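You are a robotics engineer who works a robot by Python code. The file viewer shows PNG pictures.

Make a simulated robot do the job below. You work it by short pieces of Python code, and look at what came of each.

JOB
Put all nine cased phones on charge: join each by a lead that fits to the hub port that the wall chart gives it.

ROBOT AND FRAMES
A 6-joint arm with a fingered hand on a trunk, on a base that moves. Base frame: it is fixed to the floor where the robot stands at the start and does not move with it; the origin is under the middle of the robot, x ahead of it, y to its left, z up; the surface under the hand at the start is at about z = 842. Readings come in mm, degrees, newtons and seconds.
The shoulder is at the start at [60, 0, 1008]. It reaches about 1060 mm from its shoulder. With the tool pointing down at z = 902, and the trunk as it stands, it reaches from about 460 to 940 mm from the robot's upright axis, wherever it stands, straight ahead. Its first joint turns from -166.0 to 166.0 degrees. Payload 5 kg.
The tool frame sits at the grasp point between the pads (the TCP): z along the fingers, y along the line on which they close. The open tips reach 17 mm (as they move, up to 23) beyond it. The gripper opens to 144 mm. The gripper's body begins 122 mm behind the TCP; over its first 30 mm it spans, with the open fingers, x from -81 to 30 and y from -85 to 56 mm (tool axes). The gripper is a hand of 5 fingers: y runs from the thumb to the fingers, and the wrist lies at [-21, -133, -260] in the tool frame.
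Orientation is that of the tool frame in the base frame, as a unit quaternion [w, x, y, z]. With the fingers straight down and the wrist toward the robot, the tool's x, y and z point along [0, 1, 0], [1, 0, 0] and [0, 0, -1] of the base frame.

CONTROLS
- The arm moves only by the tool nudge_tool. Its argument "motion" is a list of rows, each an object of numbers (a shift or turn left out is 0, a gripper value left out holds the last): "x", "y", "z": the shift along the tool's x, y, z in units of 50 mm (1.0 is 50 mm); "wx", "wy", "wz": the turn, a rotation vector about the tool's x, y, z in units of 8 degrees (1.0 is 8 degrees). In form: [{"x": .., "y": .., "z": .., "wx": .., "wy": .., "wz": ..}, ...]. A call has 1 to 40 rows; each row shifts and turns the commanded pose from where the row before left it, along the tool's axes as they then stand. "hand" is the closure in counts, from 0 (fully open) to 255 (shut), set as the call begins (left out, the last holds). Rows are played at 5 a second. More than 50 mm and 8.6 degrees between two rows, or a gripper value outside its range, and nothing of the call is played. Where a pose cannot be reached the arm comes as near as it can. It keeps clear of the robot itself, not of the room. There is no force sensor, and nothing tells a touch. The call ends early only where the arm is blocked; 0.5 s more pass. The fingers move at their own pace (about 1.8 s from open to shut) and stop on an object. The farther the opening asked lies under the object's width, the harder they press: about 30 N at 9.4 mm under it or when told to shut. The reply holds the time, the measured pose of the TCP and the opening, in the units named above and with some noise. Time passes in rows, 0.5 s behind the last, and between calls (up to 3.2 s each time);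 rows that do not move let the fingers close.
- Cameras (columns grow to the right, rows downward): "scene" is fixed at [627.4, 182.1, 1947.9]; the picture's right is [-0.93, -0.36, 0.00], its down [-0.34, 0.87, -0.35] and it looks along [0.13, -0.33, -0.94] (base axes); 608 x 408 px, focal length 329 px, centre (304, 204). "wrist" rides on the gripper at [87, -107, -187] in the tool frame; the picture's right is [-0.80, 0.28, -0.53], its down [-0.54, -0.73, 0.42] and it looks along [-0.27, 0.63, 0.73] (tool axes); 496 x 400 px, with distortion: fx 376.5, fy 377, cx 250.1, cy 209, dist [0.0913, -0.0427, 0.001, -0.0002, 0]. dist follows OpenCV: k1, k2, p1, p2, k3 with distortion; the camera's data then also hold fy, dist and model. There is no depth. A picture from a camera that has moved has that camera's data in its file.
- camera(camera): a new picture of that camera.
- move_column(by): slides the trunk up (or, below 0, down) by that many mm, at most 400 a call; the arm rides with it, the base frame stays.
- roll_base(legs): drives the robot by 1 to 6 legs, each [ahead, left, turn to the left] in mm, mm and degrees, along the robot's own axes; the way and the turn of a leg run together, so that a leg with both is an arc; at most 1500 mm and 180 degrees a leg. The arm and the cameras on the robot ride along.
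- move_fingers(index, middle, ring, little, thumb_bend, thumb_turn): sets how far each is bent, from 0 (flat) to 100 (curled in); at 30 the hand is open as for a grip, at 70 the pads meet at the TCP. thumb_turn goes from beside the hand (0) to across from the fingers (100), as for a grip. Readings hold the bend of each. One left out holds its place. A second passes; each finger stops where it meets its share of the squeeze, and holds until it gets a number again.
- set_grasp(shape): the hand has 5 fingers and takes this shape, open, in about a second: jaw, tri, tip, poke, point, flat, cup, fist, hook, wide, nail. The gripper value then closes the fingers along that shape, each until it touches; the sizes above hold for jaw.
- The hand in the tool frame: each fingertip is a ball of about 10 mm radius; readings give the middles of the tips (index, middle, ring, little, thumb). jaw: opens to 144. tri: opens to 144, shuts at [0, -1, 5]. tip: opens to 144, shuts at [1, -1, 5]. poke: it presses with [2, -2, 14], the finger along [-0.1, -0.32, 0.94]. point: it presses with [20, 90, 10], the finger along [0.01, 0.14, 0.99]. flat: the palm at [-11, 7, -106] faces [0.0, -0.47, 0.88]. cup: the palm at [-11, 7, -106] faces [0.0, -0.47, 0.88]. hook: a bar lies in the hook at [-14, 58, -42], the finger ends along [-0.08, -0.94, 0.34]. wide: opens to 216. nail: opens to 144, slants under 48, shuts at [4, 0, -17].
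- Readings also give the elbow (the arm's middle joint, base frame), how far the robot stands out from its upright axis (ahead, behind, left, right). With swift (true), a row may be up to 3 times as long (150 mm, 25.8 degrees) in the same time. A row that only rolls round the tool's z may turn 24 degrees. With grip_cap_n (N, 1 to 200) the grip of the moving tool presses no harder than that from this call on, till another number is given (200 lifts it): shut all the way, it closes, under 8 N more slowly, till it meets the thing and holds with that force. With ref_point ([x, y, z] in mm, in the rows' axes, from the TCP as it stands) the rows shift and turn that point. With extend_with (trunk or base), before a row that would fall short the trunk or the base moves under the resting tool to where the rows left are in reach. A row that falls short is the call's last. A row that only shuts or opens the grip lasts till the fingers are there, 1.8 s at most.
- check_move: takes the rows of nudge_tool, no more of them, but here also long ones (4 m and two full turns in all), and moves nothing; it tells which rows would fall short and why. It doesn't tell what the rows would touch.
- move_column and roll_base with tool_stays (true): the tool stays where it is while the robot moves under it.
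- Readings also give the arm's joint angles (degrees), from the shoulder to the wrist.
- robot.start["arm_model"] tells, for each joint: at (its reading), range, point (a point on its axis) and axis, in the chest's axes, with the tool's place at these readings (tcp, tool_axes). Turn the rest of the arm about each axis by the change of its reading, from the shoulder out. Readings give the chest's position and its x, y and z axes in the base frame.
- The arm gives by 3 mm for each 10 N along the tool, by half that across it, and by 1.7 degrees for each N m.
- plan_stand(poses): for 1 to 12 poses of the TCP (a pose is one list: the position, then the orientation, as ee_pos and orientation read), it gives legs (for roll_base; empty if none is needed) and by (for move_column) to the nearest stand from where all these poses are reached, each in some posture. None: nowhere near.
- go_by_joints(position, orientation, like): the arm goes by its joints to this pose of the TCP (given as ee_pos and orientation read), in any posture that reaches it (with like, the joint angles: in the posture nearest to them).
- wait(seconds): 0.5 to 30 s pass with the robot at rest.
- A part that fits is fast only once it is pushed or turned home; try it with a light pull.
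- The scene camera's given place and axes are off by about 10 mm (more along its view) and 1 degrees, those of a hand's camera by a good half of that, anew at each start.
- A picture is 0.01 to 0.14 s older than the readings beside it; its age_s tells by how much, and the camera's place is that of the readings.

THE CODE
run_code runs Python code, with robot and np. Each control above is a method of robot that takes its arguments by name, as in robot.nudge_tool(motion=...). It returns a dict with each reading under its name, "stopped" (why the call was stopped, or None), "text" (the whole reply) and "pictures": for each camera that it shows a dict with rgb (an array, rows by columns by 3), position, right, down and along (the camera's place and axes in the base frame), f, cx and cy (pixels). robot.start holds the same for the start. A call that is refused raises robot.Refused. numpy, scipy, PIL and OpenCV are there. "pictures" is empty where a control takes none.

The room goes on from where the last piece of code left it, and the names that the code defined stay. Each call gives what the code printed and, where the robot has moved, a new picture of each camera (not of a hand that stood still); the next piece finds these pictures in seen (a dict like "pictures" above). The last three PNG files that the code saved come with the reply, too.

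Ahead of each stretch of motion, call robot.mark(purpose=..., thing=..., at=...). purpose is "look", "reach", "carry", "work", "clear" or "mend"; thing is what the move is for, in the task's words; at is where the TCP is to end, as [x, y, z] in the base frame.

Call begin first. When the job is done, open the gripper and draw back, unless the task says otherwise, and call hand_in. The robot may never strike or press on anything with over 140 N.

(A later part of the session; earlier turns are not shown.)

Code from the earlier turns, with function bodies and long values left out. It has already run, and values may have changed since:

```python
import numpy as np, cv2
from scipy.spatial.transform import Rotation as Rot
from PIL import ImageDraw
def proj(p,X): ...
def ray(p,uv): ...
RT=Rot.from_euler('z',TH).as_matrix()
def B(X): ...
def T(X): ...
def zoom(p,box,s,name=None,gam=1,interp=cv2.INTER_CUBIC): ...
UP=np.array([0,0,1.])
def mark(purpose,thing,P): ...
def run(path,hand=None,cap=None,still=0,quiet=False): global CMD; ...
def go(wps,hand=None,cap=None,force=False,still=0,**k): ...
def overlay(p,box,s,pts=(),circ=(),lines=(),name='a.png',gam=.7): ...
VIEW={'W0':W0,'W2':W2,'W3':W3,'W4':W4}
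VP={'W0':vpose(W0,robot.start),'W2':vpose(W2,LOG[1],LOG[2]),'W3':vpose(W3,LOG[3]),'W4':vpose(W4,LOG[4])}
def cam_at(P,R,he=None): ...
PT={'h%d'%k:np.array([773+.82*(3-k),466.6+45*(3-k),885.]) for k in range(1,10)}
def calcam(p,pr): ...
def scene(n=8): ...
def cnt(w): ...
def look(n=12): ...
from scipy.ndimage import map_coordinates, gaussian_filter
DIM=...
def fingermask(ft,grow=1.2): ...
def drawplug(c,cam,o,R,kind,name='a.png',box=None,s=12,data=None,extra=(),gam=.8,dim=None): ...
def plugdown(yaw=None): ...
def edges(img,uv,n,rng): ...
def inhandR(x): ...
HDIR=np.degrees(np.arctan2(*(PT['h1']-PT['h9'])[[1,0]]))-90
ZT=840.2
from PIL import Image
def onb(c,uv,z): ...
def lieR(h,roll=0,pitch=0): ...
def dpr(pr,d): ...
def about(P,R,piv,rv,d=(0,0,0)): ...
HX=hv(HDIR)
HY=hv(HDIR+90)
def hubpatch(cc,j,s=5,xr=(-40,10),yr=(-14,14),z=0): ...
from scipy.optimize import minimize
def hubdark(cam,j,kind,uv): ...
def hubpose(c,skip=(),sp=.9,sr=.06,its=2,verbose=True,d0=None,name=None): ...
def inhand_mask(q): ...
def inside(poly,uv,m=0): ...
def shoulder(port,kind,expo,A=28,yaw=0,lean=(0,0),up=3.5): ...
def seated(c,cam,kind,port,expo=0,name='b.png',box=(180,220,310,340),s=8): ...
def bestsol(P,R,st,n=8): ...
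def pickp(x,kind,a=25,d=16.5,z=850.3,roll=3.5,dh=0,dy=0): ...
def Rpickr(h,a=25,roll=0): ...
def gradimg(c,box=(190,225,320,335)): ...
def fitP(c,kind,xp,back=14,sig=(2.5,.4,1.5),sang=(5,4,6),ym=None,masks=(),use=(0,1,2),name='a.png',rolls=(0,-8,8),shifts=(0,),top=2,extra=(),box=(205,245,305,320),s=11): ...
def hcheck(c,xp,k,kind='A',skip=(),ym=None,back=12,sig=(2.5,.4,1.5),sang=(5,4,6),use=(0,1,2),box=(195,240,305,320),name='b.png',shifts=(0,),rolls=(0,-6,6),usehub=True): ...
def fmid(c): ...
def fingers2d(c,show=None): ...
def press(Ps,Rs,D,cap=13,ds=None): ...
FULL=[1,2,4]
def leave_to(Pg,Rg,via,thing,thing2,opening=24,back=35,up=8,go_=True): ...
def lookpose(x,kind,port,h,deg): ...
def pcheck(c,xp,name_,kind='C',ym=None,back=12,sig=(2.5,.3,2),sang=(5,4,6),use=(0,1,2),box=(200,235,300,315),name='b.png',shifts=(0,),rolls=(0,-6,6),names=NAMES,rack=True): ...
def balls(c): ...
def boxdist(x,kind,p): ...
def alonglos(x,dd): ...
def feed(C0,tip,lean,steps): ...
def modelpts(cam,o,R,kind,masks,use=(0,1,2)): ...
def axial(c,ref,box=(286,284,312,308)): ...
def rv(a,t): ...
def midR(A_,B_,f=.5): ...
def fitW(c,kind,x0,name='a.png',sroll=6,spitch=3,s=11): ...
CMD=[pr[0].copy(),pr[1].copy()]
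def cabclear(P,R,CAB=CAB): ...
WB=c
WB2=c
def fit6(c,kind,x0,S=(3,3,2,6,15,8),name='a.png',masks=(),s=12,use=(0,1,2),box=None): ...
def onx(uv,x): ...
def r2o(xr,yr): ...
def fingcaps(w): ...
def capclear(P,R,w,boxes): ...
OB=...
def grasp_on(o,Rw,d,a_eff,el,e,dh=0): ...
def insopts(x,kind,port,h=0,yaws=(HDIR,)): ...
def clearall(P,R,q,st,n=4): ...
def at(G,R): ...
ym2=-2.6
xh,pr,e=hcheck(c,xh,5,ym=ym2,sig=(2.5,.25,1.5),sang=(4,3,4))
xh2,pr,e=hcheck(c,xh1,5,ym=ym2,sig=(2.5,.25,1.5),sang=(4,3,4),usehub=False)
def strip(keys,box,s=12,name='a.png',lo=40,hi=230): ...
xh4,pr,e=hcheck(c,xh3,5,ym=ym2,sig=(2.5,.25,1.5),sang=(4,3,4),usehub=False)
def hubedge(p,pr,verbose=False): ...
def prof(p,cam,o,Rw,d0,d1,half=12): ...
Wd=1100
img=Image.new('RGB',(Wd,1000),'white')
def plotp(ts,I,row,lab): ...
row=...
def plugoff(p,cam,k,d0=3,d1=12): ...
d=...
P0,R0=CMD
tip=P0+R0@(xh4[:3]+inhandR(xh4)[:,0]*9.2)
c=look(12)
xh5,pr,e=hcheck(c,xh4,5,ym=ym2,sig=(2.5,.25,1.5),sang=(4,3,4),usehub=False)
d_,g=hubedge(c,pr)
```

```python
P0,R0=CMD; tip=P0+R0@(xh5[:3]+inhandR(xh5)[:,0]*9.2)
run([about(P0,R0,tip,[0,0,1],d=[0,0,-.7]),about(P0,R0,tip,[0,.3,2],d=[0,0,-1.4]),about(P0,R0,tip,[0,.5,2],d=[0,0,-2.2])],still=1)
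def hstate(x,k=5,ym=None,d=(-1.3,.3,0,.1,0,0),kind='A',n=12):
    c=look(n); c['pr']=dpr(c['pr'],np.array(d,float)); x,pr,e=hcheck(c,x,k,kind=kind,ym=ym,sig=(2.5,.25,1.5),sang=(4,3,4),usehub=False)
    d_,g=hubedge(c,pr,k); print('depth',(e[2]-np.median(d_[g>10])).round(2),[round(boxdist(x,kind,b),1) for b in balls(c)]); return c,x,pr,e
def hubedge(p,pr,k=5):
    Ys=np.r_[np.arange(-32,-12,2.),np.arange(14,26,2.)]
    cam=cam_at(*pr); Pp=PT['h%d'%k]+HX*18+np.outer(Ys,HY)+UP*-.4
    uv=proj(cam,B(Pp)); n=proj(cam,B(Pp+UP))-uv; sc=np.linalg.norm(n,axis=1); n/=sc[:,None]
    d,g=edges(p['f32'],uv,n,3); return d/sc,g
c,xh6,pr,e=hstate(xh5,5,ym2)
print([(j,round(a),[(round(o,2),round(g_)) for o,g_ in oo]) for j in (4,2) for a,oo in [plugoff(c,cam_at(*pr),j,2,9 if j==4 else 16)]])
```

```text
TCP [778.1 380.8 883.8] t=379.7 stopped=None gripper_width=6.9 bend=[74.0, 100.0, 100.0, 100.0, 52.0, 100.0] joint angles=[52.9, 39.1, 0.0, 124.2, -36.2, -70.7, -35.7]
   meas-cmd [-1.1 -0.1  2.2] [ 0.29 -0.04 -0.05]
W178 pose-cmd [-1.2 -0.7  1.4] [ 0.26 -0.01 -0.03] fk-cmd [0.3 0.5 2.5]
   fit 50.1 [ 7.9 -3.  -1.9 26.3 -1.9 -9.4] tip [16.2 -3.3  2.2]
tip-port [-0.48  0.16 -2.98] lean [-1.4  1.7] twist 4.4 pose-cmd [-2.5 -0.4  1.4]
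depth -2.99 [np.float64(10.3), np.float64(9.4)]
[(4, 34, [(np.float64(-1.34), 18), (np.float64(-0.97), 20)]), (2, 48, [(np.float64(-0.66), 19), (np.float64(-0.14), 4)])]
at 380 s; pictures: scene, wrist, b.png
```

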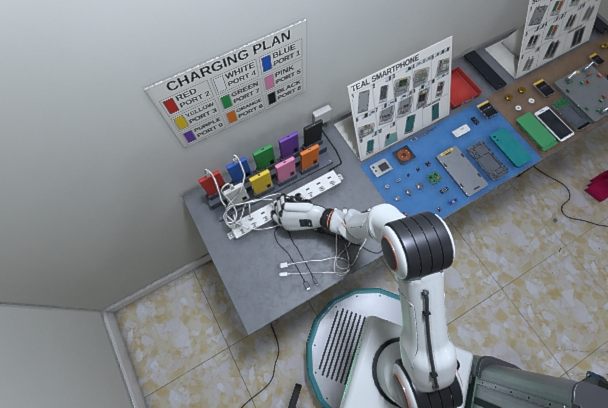

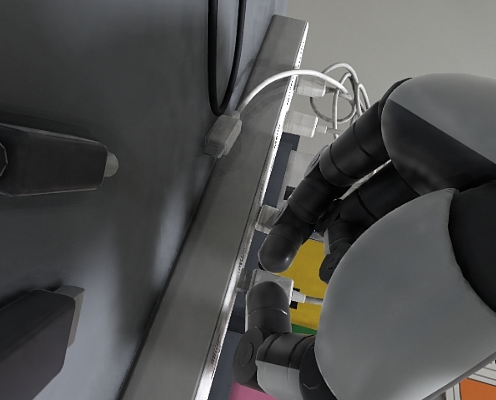

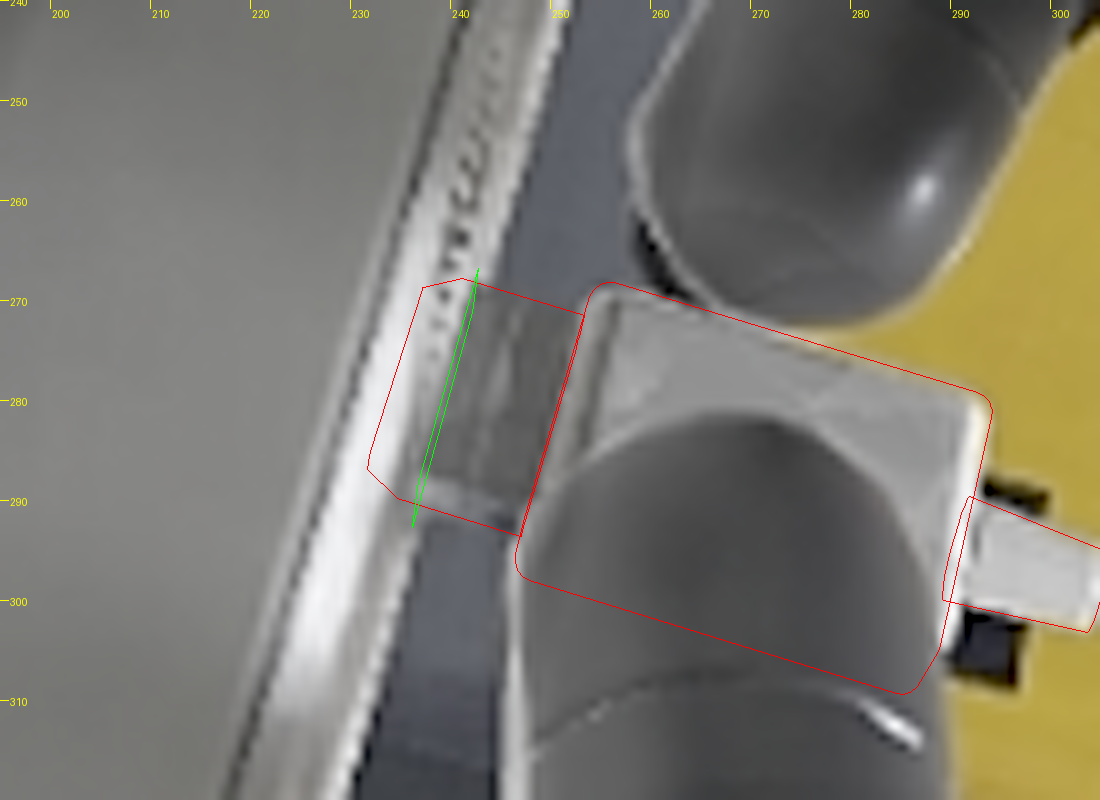

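```python
P0,R0=CMD
run([(P0+UP*2,R0)]); run([tuple(CMD)],hand=cnt(21))
Ps,Rs=shoulder(PT['h5'],'A',6.1,A=28,yaw=3,up=4); Ps=Ps+[2.0,.3,0]
print(Ps-CMD[0],capclear(Ps,Rs,21,OB))
go([(CMD[0]+[.5,0,10],midR(CMD[1],Rs,.4)),(CMD[0]*.6+Ps*.4+UP*11,midR(CMD[1],Rs,.8)),(Ps,Rs)],v=9,w=3)
c=look(12); pr=hubpose(c,skip=('p1','p2','p4','p5')); seated(c,cam_at(*pr),'A',PT['h5'],6.1); print([(pr[0]+pr[1]@np.array(c['ft'][i])-PT['h5']).round(1) for i in (0,4)])
```

```text
TCP [778.1 380.7 883.6] t=380.4 stopped=None gripper_width=6.8 bend=[74.0, 100.0, 100.0, 100.0, 52.0, 100.0] joint angles=[53.0, 39.1, 0.0, 124.2, -36.3, -70.6, -35.6]
   meas-cmd [-1.  -0.2 -0. ] [ 0.29 -0.04 -0.05]
TCP [777.8 381.  883.4] t=381.9 stopped=None gripper_width=24.7 bend=[72.0, 94.0, 97.0, 97.0, 50.0, 100.0] joint angles=[53.0, 39.1, 0.0, 124.2, -36.5, -70.7, -35.5]
   meas-cmd [-1.4  0.1 -0.2] [0.22 0.1  0.2 ]
[10.68  0.11 15.56] [(-3.2, 2, 'p4'), (-1.5, 3, 'p4'), (22.9, 2, 'hub')]
  sim: rows 6 err 0.0 jump 4 margin 23 q5 68..70 clear 19 ('knuckle', 'hub') q [ 55.  38.   0. 119. -51. -68. -31.]
TCP [788.6 381.  899.6] t=383.5 stopped=None gripper_width=21.3 bend=[72.0, 93.0, 95.0, 96.0, 50.0, 100.0] joint angles=[55.1, 37.8, 0.0, 119.2, -51.3, -68.0, -30.2]
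   meas-cmd [-1.2 -0.   0.4] [0.12 0.01 0.32]
W179 pose-cmd [-1.  -0.5  1.1] [0.13 0.08 0.25] fk-cmd [-0.5 -0.   0.9]
  hub pose [-1.31  0.04 -0.96  0.01  0.    0.  ] +- [0.26 0.2  0.07] [('d1', np.float64(0.73), [0.1, -0.3]), ('d2', np.float64(0.76), [-0.0, -0.0]), ('d3', np.float64(0.88), [-0.0, 0.0]), ('p3', np.float64(0.95), [-0.1, 0.5]), ('d4', np.float64(0.86), [0.1, 0.1]), ('d5', np.float64(0.93), [-0.0, 0.2]), ('d6', np.float64(0.95), [0.0, -0.1]), ('p6', np.float64(0.93), [0.0, -0.2])]
[array([-0.4, 23.4, 33.2]), array([  0.5, -19.4,  33.7])]
at 384 s; pictures: scene, wrist, b.png
```

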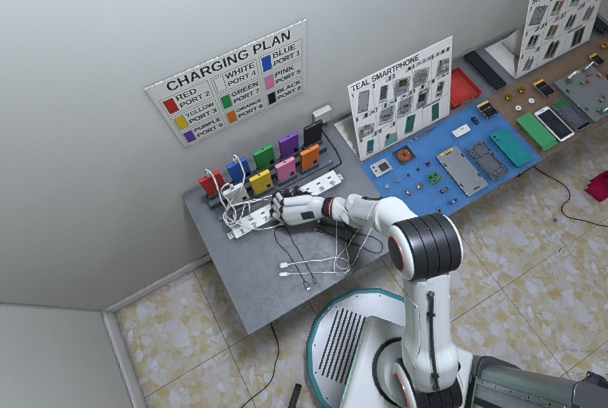

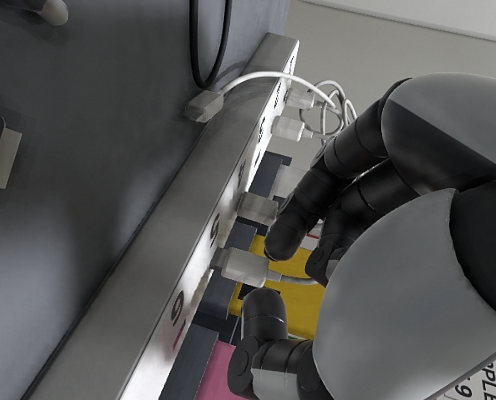

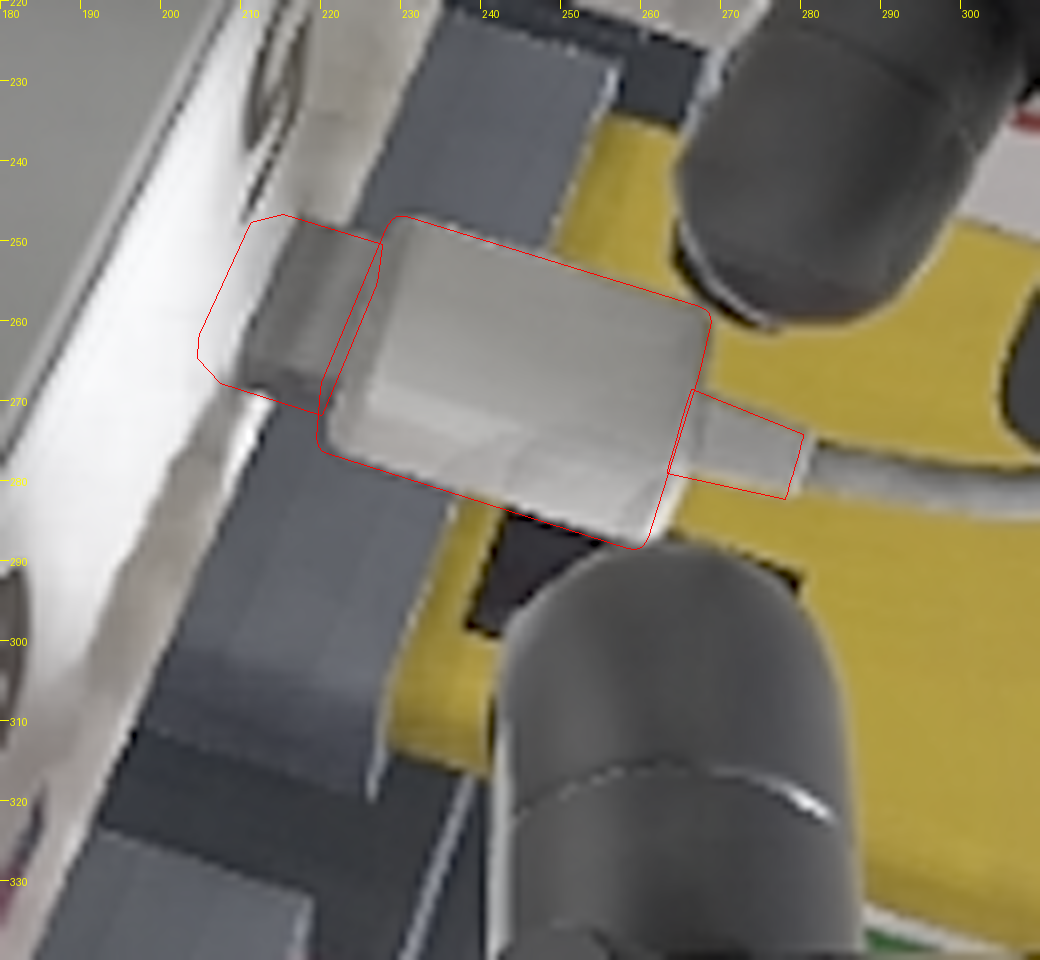

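```python
Ps2=Ps+[0,-.4,.8]
mark('work','lead 3 hub plug into port 5',Ps2-UP*14); press(Ps2,Rs,15)
c=look(12); pr=dpr(c['pr'],np.array([-1.3,.1,0,0,0,0])); d_,g=hubedge(c,pr,5); print(np.median(d_[g>10])); pr=dpr(pr,np.array([0,0,-np.median(d_[g>10]),0,0,0])); seated(c,cam_at(*pr),'A',PT['h5'],0)
```

```text
TCP [788.1 379.9 899.8] t=384.8 stopped=None gripper_width=9.7 bend=[74.0, 97.0, 99.0, 100.0, 52.0, 100.0] joint angles=[55.0, 37.6, 0.0, 119.3, -51.1, -67.8, -30.2]
   meas-cmd [-1.7 -0.6 -0.2] [-0.09  0.21  0.11]
TCP [785.8 380.  890.8] t=386.7 stopped=None gripper_width=10.1 bend=[74.0, 100.0, 100.0, 100.0, 52.0, 100.0] joint angles=[55.3, 39.3, 0.0, 118.6, -51.1, -68.8, -30.6]
   meas-cmd [-4.  -0.6  5.8] [0.58 0.08 0.47]
W180 pose-cmd [-3.5 -1.1  5.8] [0.41 0.09 0.53] fk-cmd [-1.1  0.6  5.9]
0.04322524385336091
at 387 s; pictures: scene, wrist, b.png
```

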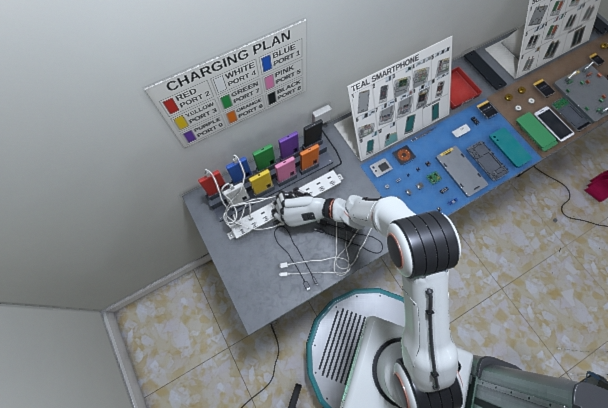

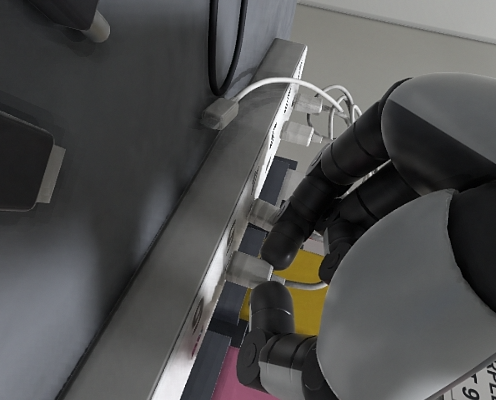

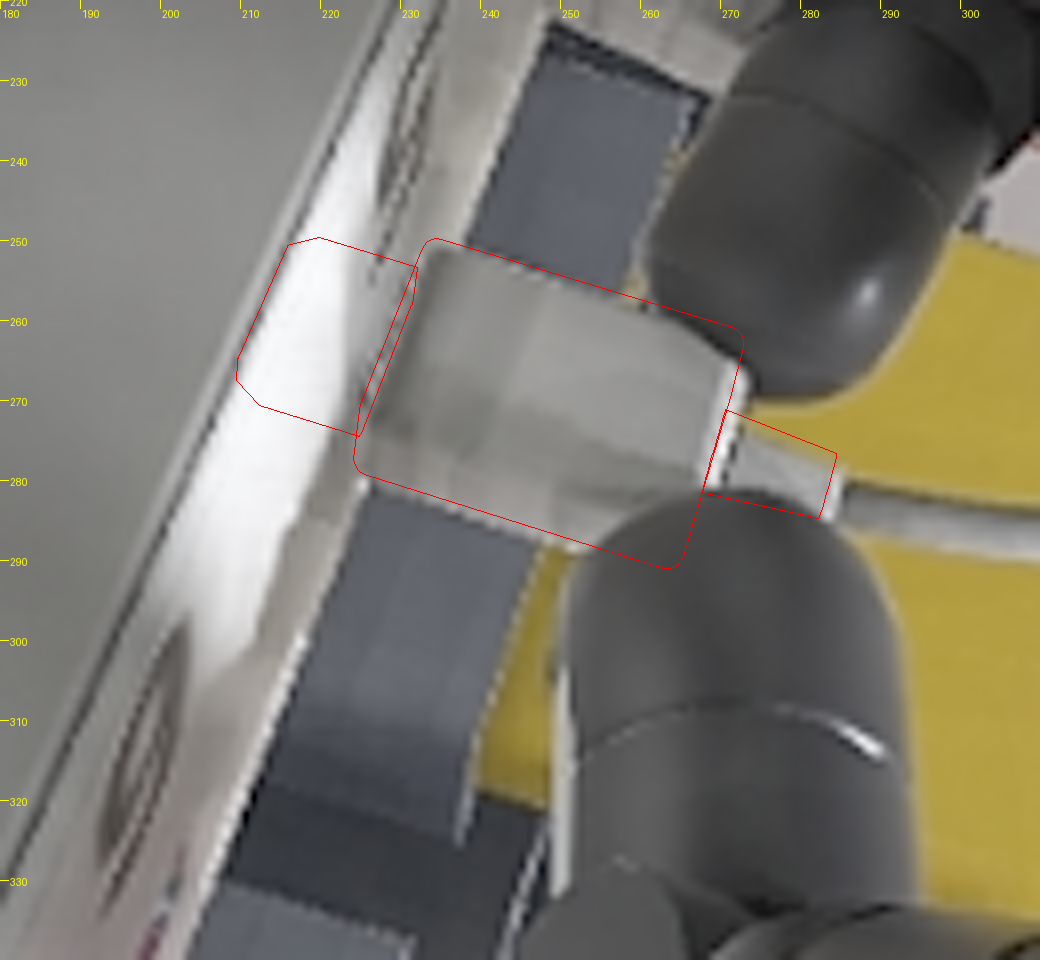

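```python
P0,R0=CMD
run([(P0-UP*1.0,R0)],still=1)
run([(P0+UP*3,R0),(P0+UP*6.5,R0),(P0+UP*8.6,R0)],still=1)
def expofit(c,pr,kind,port,name='b.png'):
    cam=cam_at(*pr); cc=dict(cam); cc['f32']=c['f32']; cc['rgb']=c['rgb']; cc['ft']=c['ft']
    R=plugdown(); GI,bx=gradimg(c,(170,200,330,350)); mk=fingermask(c['ft'],1)
    M=modelpts(cam,B(np.array(port)),RT@R,kind,mk,(0,2))
    def cost(z,lev):
        uv=proj(cam,B(M[0]@(Rot.from_rotvec(np.radians([z[3],0,0])).as_matrix()@R).T+port+[0,z[1],z[0]])); G=GI[lev]; i=np.clip((uv-bx[:2])*4-.5,0,np.array(G.shape[1::-1])-1.01); g=np.stack([map_coordinates(G[...,k],[i[:,1],i[:,0]],order=1) for k in range(6)],1)
        gn=np.linalg.norm(g[:,:3]*M[1][:,:1]+g[:,3:]*M[1][:,1:],axis=1)/1.73; return -(M[2]*gn/(gn+(8,18)[lev])).sum()*.6+.5*(z[1]/1)**2+.5*(z[3]/2)**2+z[2]**2
    res=[]
    for z0 in (0,1.2,2.5):
        z=np.array([z0,0,0,0.])
        for lev in (0,1): r_=minimize(cost,z,args=(lev,),method='Nelder-Mead',options=dict(xatol=.01,fatol=.01,initial_simplex=np.r_[[z],z+np.eye(4)*.4])); z=r_.x
        res.append((round(-r_.fun,1),z.round(2).tolist()))
    res.sort(reverse=True); print('  expo',res); z=res[0][1]
    if name: seated(c,cam,kind,np.array(port)+[0,z[1],0],0,name=name)
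c=look(12); pr=dpr(c['pr'],np.array([-1.3,.1,0,0,0,0])); d_,g=hubedge(c,pr,5); pr=dpr(pr,np.array([0,0,-np.median(d_[g>10]),0,0,0])); expofit(c,pr,'A',PT['h5'])
zoom(c,(150,40,330,220),6,'a.png',gam=.7)
```

```text
TCP [786.5 379.6 890.5] t=387.3 stopped=None gripper_width=10.3 bend=[74.0, 100.0, 100.0, 100.0, 52.0, 100.0] joint angles=[55.3, 39.4, 0.0, 118.6, -51.0, -68.8, -30.8]
   meas-cmd [-3.3 -1.   6.5] [0.14 0.08 0.5 ]
TCP [788.2 380.5 893. ] t=388.4 stopped=None gripper_width=8.7 bend=[74.0, 100.0, 100.0, 100.0, 52.0, 100.0] joint angles=[55.2, 38.5, 0.0, 119.0, -51.1, -68.3, -30.6]
   meas-cmd [-1.6 -0.1 -0.6] [0.12 0.18 0.24]
W181 pose-cmd [-2.  -0.7  0.3] [0.09 0.16 0.28] fk-cmd [-1.   0.   1.8]
  expo [(np.float64(44.9), [0.71, -0.39, 0.0, 1.47]), (np.float64(44.9), [0.71, -0.39, 0.0, 1.47]), (np.float64(43.5), [-0.07, -0.25, 0.07, 2.23])]
at 388 s; pictures: scene, wrist, b.png, a.png
```

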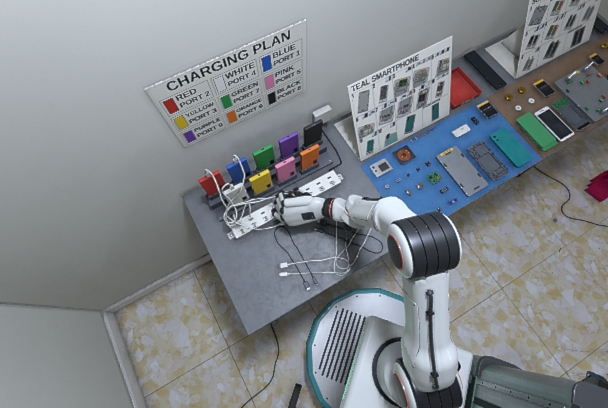

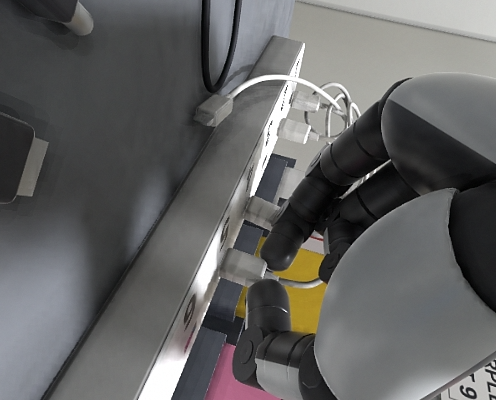

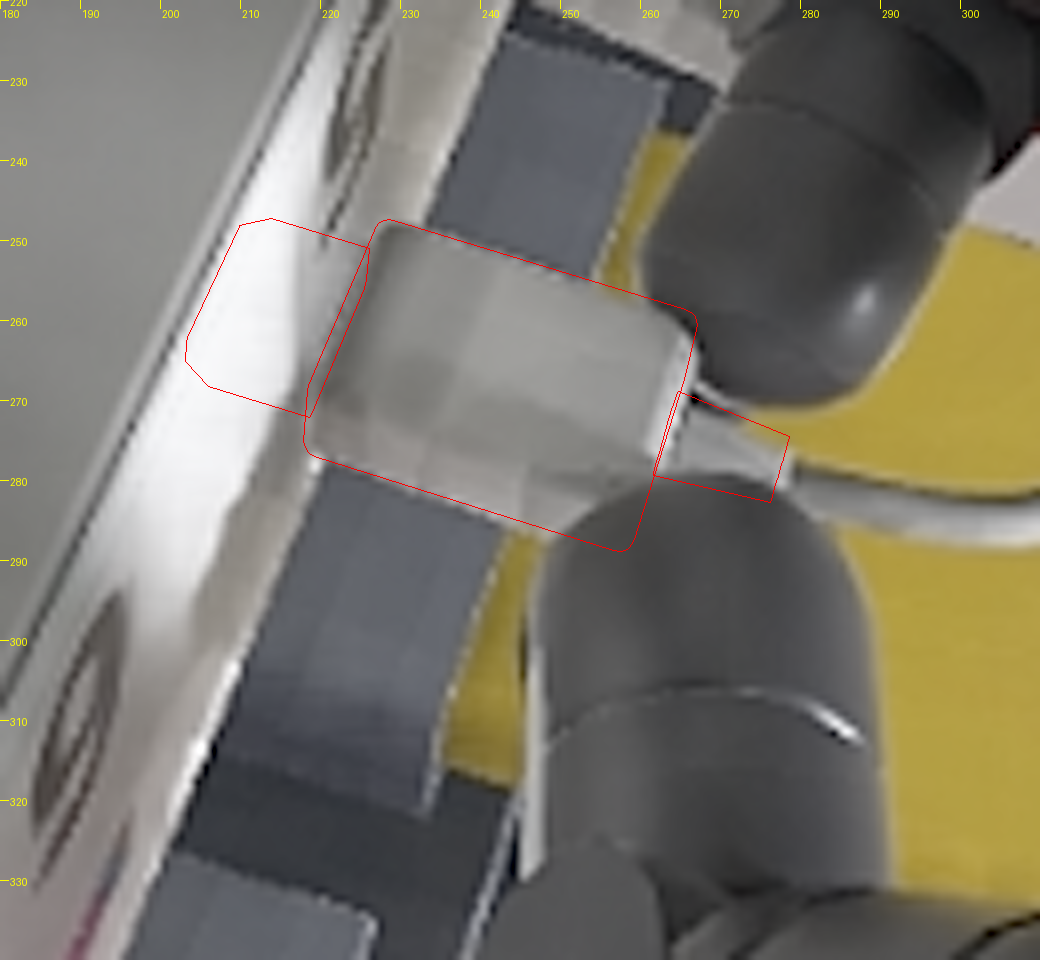

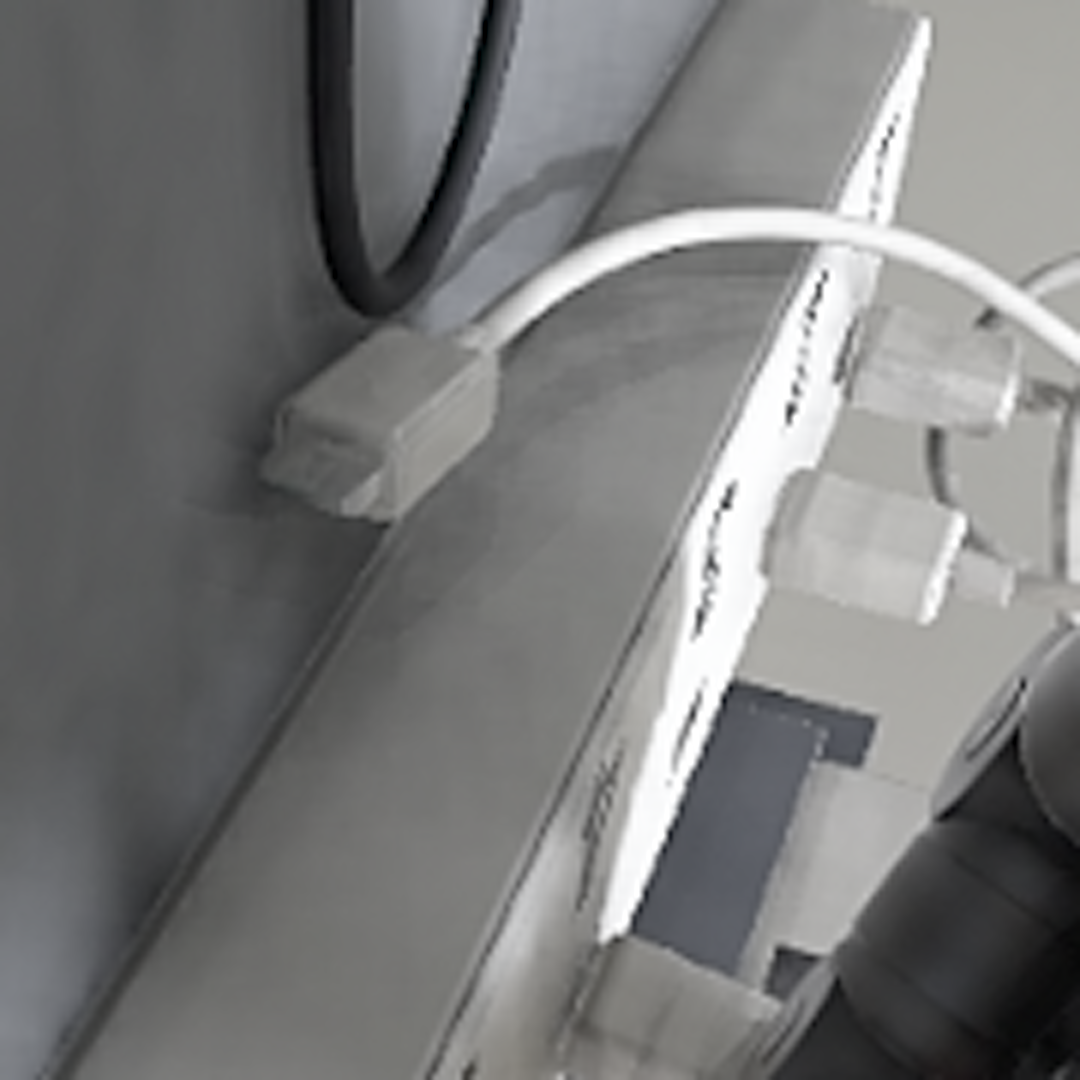

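```python
FULL.append(5)
cc=dict(cam_at(*pr)); cc.update({k:c[k] for k in('f32','rgb','ft','pr')})
for r0 in (0,25,-25):
    x6,_,sc=fit6(cc,'C',[707,418,845,-112,r0,-5],S=(4,4,2,8,15,8),name='a.png' if r0==0 else None,s=12)
zoom(c,(180,70,260,140),12,'b.png',gam=.6)
```

```text
6-fit 31.2 [ 707.3  416.3  844.2 -110.7   -1.4   -9. ]
   6-fit 37.5 [ 707.6  415.6  846.6 -104.4   50.2   -3.5]
   6-fit 26.0 [ 706.4  415.6  845.4 -111.   -31.     1.5]
at 388 s; pictures: a.png, b.png
```

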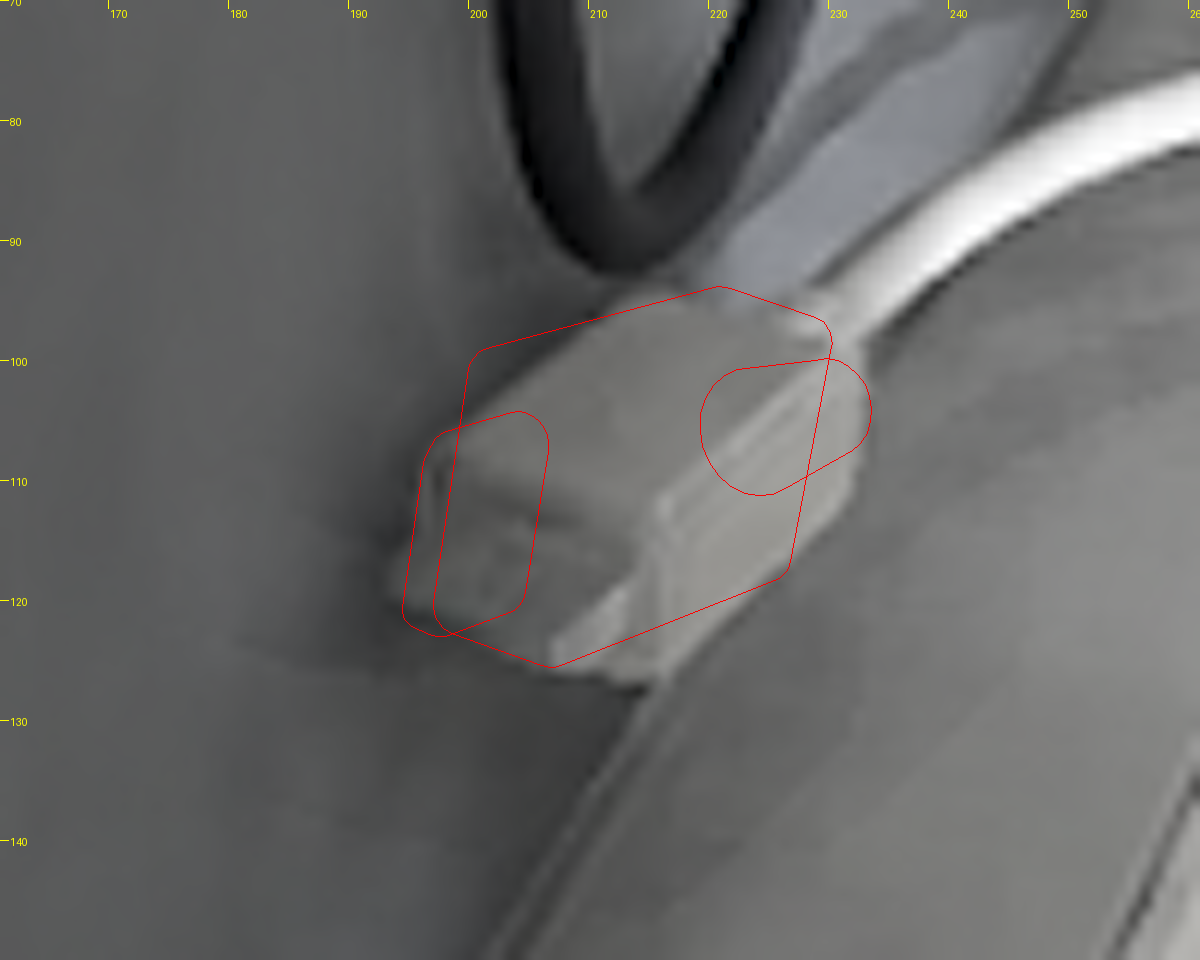

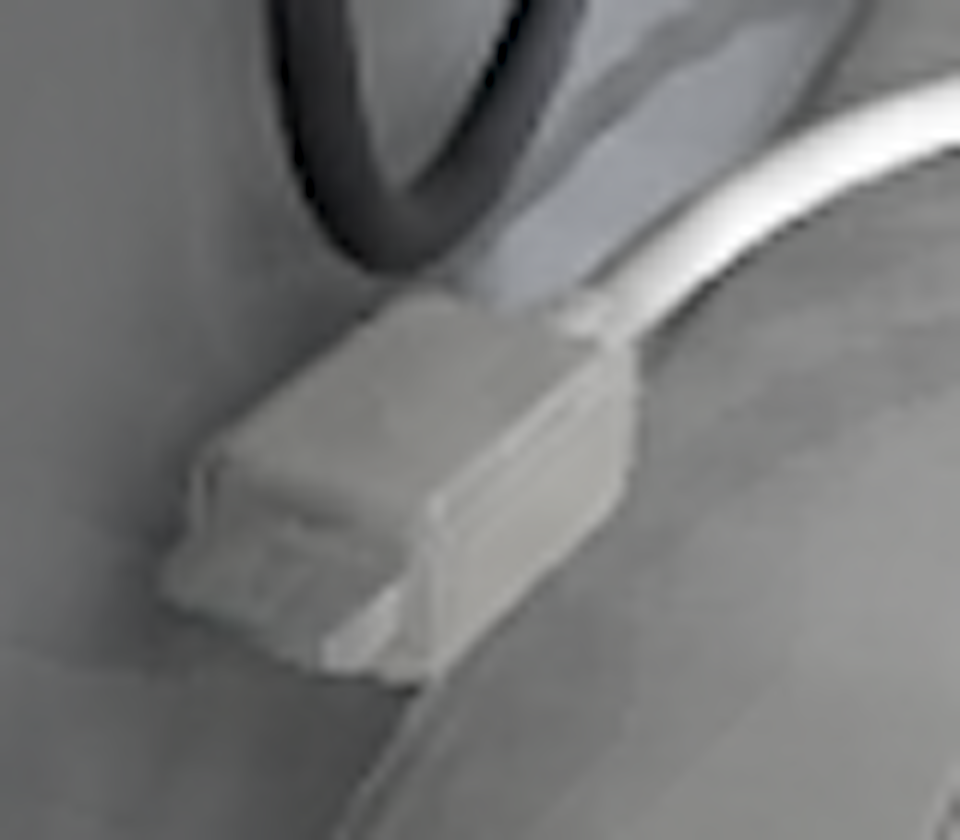

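```python
for r0 in (80,100):
    x6,_,sc=fit6(cc,'C',[707.5,416,846.2,-105,r0,0],S=(4,4,1,8,12,5),name='a.png' if r0==80 else 'c.png',s=12)
c161=calcam(VIEW['W161'],VP['W161']); c161['ft']=WB2['ft']
drawplug(c161,c161,B(x6[:3]),RT@lieR(*x6[3:]),'C','b.png',s=10,gam=.7,box=(180,305,270,375))
```

```text
6-fit 40.4 [ 708.6  415.3  846.4 -103.3   77.8   -1.3]
   6-fit 36.9 [ 707.2  414.6  846.4 -103.2  100.2   -2.5]
at 388 s; pictures: a.png, c.png, b.png
```

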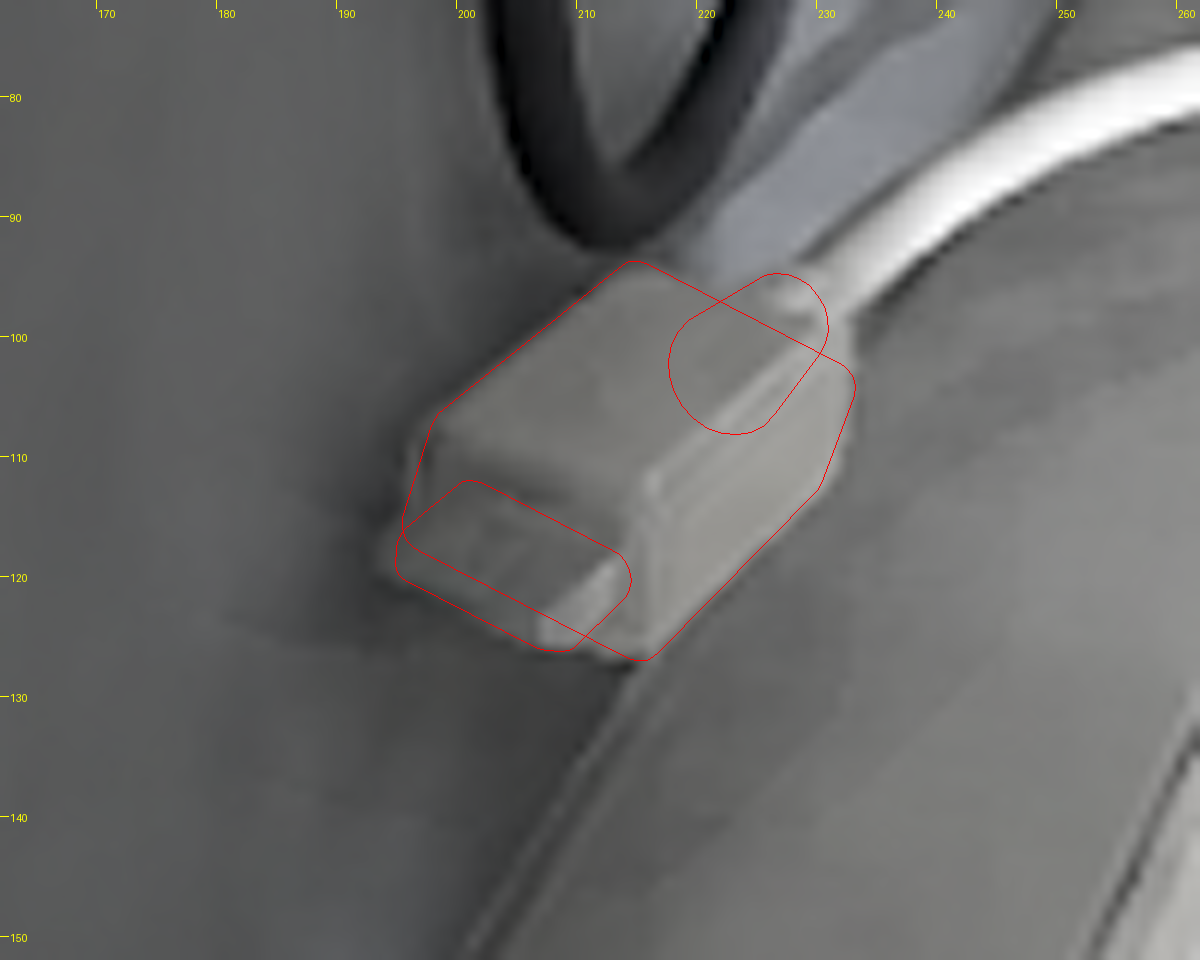

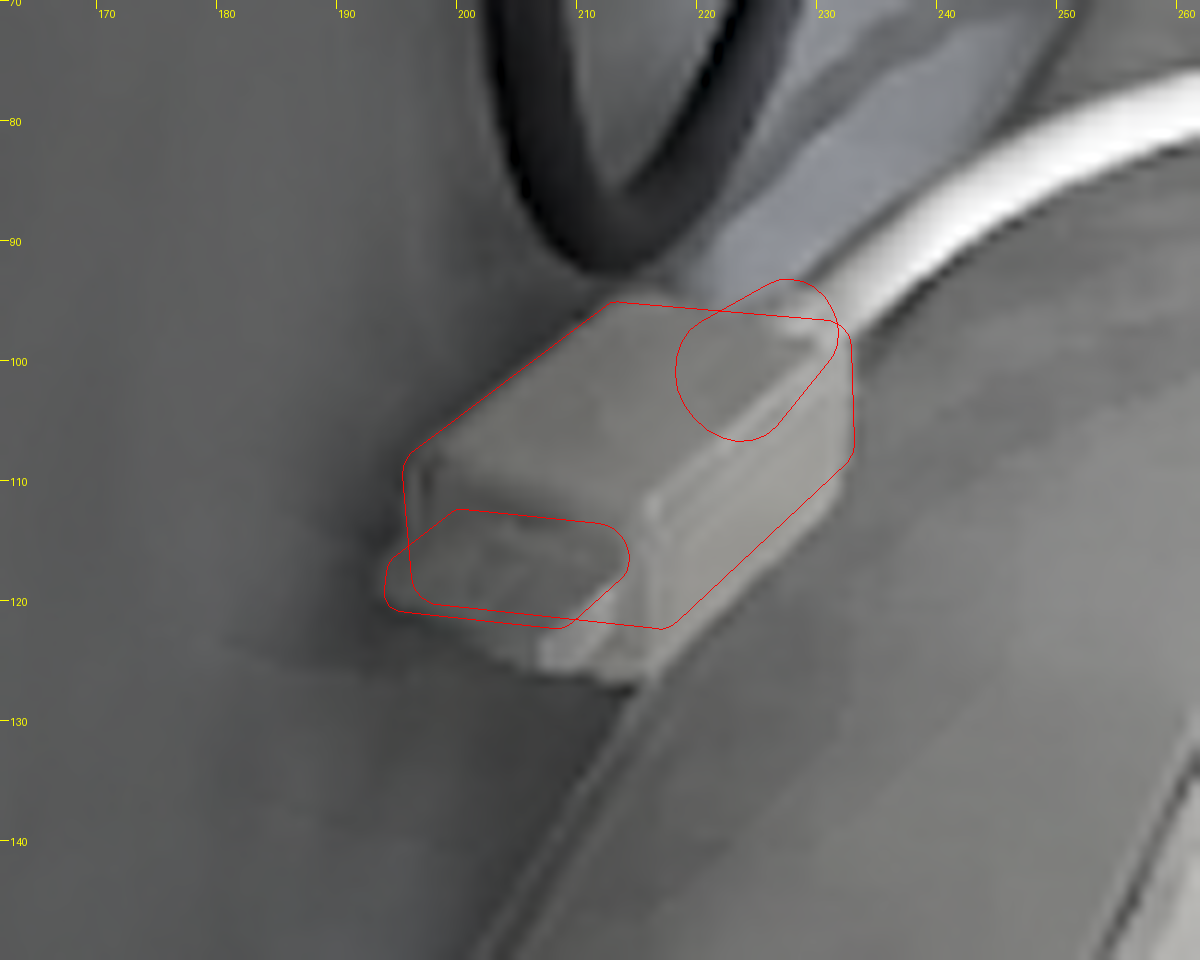

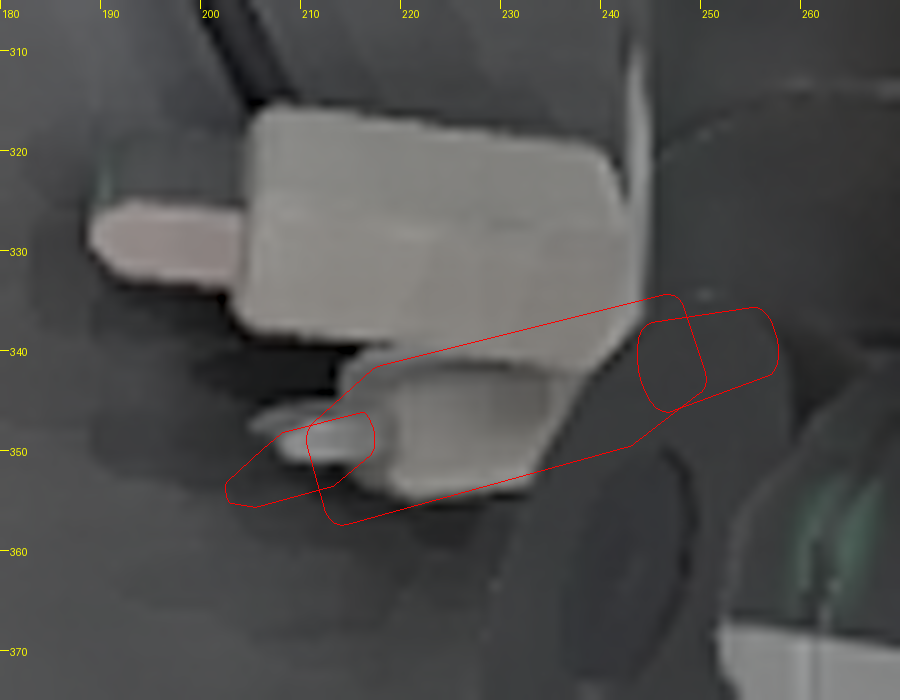

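```python
xC=np.array([708.0,415.0,846.3,-103.3,88,-1.5]); RC=lieR(*xC[3:])
def bdist(o,Rw,kind,p):
    d=DIM[kind]; q=Rw.T@(np.array(p)-o)+[d['Lb']/2,0,0]; h=np.array([d['Lb'],d['Wb'],d['Tb']])/2-d['rb']; e=np.abs(q)-h
    return np.linalg.norm(np.maximum(e,0))+min(e.max(),0)-d['rb']
OB2={'hub':((735,165,800),(792,587,870.6)),'p4':OB['p4'],'p5':((767.2,370.7,870),(775.5,386.3,902))}
res=[]
for h in (-115,-125,-135,-145):
  for rl in (-10,-15,-20,-25):
    for a in (-10,0,10):
      for d in (7,11):
        R=Rpickr(h,a,rl); w=12; G=xC[:3]-RC[:,0]*d
        idx=np.array([3.8,20.5+(w-20)/2,-15.5]); th=np.array([2.8,-20.8-(w-20)/2,-17.8]); mid=(idx+th)/2
        P=G-R@mid; P[2]=850.2-(R@idx)[2]
        # slide toward the robot until the thumb is 0.8 mm off the plug
        yh=R[:,1]*[1,1,0]; yh/=np.linalg.norm(yh)
        for s_ in np.arange(-4,10,.25):
            if bdist(xC[:3],RC,'C',P+yh*s_+R@th)<11.6: break
        P=P+yh*s_
        res.append((capclear(P,R,w,OB2)[0],h,rl,a,d,s_,round(bdist(xC[:3],RC,'C',P+R@idx)-9.6,1),(P+R@th).round(1).tolist(),(P+R@idx).round(1).tolist(),capclear(P,R,w,{'b':OB['bench']})[:2]))
for r in sorted(res,key=lambda r:-r[0][0]):
    if r[0][0]>-3 and r[7][2]<863: print(r)
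print('L5',[onb(cc,uv,ZT+2.2).round(1).tolist() for uv in ((205,70),(207,83),(213,90),(220,84),(225,72))])
```

```text
L5 [[688.6, 422.6, 842.4], [696.7, 425.5, 842.4], [705.5, 434.6, 842.4], [708.1, 445.9, 842.4], [705.2, 453.9, 842.4]]
at 388 s; pictures: none, as the robot has not moved
```

```python
for r in sorted(res,key=lambda r:-r[0][0])[:30]: print(r)
```

```text
((6.0, 0, 'hub'), -145, -25, -10, 7, np.float64(9.75), np.float64(5.6), [712.6, 418.0, 866.5], [695.4, 441.6, 850.2], [(0.4, 2, 'b'), (3.7, 3, 'b')])
((5.2, 0, 'hub'), -145, -25, -10, 11, np.float64(9.75), np.float64(6.3), [713.5, 421.9, 866.5], [696.3, 445.5, 850.2], [(0.4, 2, 'b'), (3.7, 3, 'b')])
((4.0, 0, 'hub'), -135, -25, -10, 7, np.float64(9.75), np.float64(8.1), [713.2, 418.6, 866.5], [692.2, 438.8, 850.2], [(0.4, 2, 'b'), (3.7, 3, 'b')])
((3.3, 0, 'hub'), -135, -25, -10, 11, np.float64(9.75), np.float64(8.2), [714.1, 422.5, 866.5], [693.1, 442.7, 850.2], [(0.4, 2, 'b'), (3.7, 3, 'b')])
((3.1, 0, 'hub'), -135, -25, 0, 7, np.float64(9.75), np.float64(8.2), [713.4, 418.7, 866.4], [692.0, 438.7, 850.2], [(0.4, 2, 'b'), (4.3, 3, 'b')])
((2.4, 0, 'hub'), -125, -25, -10, 7, np.float64(9.75), np.float64(10.0), [713.7, 419.3, 866.5], [689.5, 435.5, 850.2], [(0.4, 2, 'b'), (3.7, 3, 'b')])
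((2.4, 0, 'hub'), -135, -25, 0, 11, np.float64(9.75), np.float64(8.3), [714.3, 422.6, 866.4], [693.0, 442.6, 850.2], [(0.4, 2, 'b'), (4.3, 3, 'b')])
((1.7, 0, 'hub'), -125, -25, -10, 11, np.float64(9.75), np.float64(10.0), [714.6, 423.2, 866.5], [690.4, 439.4, 850.2], [(0.4, 2, 'b'), (3.7, 3, 'b')])
((1.7, 0, 'hub'), -125, -25, 0, 7, np.float64(9.75), np.float64(10.1), [713.9, 419.4, 866.4], [689.4, 435.4, 850.2], [(0.4, 2, 'b'), (4.3, 3, 'b')])
((1.5, 1, 'hub'), -145, -20, -10, 7, np.float64(9.75), np.float64(6.1), [713.0, 417.5, 863.9], [695.0, 442.1, 850.2], [(0.4, 2, 'b'), (5.5, 3, 'b')])
((1.3, 0, 'hub'), -115, -25, -10, 7, np.float64(9.75), np.float64(11.1), [714.1, 420.0, 866.5], [687.4, 431.8, 850.2], [(0.4, 2, 'b'), (3.7, 3, 'b')])
((1.1, 1, 'hub'), -145, -20, -10, 11, np.float64(9.75), np.float64(6.9), [713.9, 421.4, 863.9], [696.0, 446.0, 850.2], [(0.4, 2, 'b'), (5.5, 3, 'b')])
((1.0, 0, 'hub'), -125, -25, 0, 11, np.float64(9.75), np.float64(10.1), [714.8, 423.3, 866.4], [690.3, 439.3, 850.2], [(0.4, 2, 'b'), (4.3, 3, 'b')])
((0.8, 0, 'hub'), -125, -25, 10, 7, np.float64(9.75), np.float64(10.2), [714.0, 419.6, 866.2], [689.2, 435.2, 850.2], [(0.4, 2, 'b'), (4.4, 3, 'b')])
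((0.7, 0, 'hub'), -115, -25, 0, 7, np.float64(9.75), np.float64(11.2), [714.2, 420.2, 866.4], [687.3, 431.6, 850.2], [(0.4, 2, 'b'), (4.3, 3, 'b')])
((0.5, 0, 'hub'), -115, -25, -10, 11, np.float64(9.75), np.float64(11.1), [715.0, 423.9, 866.5], [688.4, 435.7, 850.2], [(0.4, 2, 'b'), (3.7, 3, 'b')])
((0.2, 0, 'hub'), -125, -25, 10, 11, np.float64(9.75), np.float64(10.2), [714.9, 423.5, 866.2], [690.1, 439.1, 850.2], [(0.4, 2, 'b'), (4.4, 3, 'b')])
((0.1, 1, 'hub'), -135, -20, -10, 7, np.float64(9.75), np.float64(8.7), [713.7, 418.1, 863.9], [691.7, 439.3, 850.2], [(0.4, 2, 'b'), (5.5, 3, 'b')])
((0.0, 0, 'hub'), -115, -25, 0, 11, np.float64(9.75), np.float64(11.2), [715.1, 424.1, 866.4], [688.2, 435.5, 850.2], [(0.4, 2, 'b'), (4.3, 3, 'b')])
((0.0, 0, 'hub'), -115, -25, 10, 7, np.float64(9.75), np.float64(11.3), [714.3, 420.4, 866.2], [687.2, 431.5, 850.2], [(0.4, 2, 'b'), (4.4, 3, 'b')])
((-0.1, 6, 'hub'), -135, -25, 10, 7, np.float64(9.75), np.float64(8.4), [713.6, 418.8, 866.2], [691.9, 438.6, 850.2], [(0.4, 2, 'b'), (4.4, 3, 'b')])
((-0.3, 0, 'hub'), -135, -20, -10, 11, np.float64(9.75), np.float64(8.7), [714.6, 422.0, 863.9], [692.7, 443.2, 850.2], [(0.4, 2, 'b'), (5.5, 3, 'b')])
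((-0.5, 0, 'hub'), -135, -20, 0, 7, np.float64(9.75), np.float64(8.8), [713.9, 418.3, 863.8], [691.6, 439.1, 850.2], [(0.4, 2, 'b'), (6.0, 3, 'b')])
((-0.7, 0, 'hub'), -115, -25, 10, 11, np.float64(9.75), np.float64(11.3), [715.3, 424.3, 866.2], [688.1, 435.4, 850.2], [(0.4, 2, 'b'), (4.4, 3, 'b')])
((-1.0, 6, 'hub'), -145, -25, 0, 7, np.float64(9.75), np.float64(5.8), [712.8, 418.1, 866.4], [695.2, 441.5, 850.2], [(0.4, 2, 'b'), (4.3, 3, 'b')])
((-1.1, 6, 'hub'), -135, -25, 10, 11, np.float64(9.75), np.float64(8.4), [714.5, 422.7, 866.2], [692.8, 442.5, 850.2], [(0.4, 2, 'b'), (4.4, 3, 'b')])
((-1.2, 0, 'hub'), -135, -20, 0, 11, np.float64(9.75), np.float64(8.9), [714.8, 422.2, 863.8], [692.5, 443.0, 850.2], [(0.4, 2, 'b'), (6.0, 3, 'b')])
((-1.2, 6, 'hub'), -145, -20, 0, 7, np.float64(9.75), np.float64(6.3), [713.2, 417.6, 863.8], [694.9, 442.0, 850.2], [(0.4, 2, 'b'), (6.0, 3, 'b')])
((-1.4, 0, 'hub'), -125, -20, -10, 7, np.float64(9.75), np.float64(10.6), [714.3, 418.9, 863.9], [689.0, 435.9, 850.2], [(0.4, 2, 'b'), (5.5, 3, 'b')])
((-1.6, 6, 'hub'), -145, -25, 0, 11, np.float64(9.75), np.float64(6.4), [713.7, 422.0, 866.4], [696.2, 445.4, 850.2], [(0.4, 2, 'b'), (4.3, 3, 'b')])
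at 388 s; pictures: none, as the robot has not moved
```

```python
s=scene(12); c=look(12); pr=dpr(c['pr'],np.array([-1.3,.1,0,0,0,0])); cc=dict(cam_at(*pr)); cc.update({k:c[k] for k in('f32','rgb','ft','pr')})
P181=[(232,96),(240,88),(250,81.5),(262,77.8),(275,76.6),(288,77.5),(300,81),(312,87),(325,96),(335,104)]
L=[];pts=[]
for p in P181:
    v=ray(cc,np.array(p,float)); v/=np.linalg.norm(v); X=cc['position']+v[None]*np.arange(180,400,20)[:,None]; uv=proj(s,X); L.append((uv.tolist(),'lime'))
overlay(s,(215,195,290,245),15,lines=L,name='a.png',gam=1.4)
overlay(c,(190,55,370,150),6,pts=P181,name='b.png',gam=1)
L=[]
for p in P181:
    v=ray(cc,np.array(p,float)); v/=np.linalg.norm(v); X=cc['position']+v[None]*np.arange(180,400,20)[:,None]; L.append((proj(WB,X).tolist(),'lime'))
overlay(WB,(0,270,200,400),5.5,lines=L,name='c.png',gam=1)
```

```text
W182 pose-cmd [-2.  -0.7  0.3] [0.09 0.16 0.28] fk-cmd [-1.   0.   1.8]
at 388 s; pictures: a.png, b.png, c.png
```

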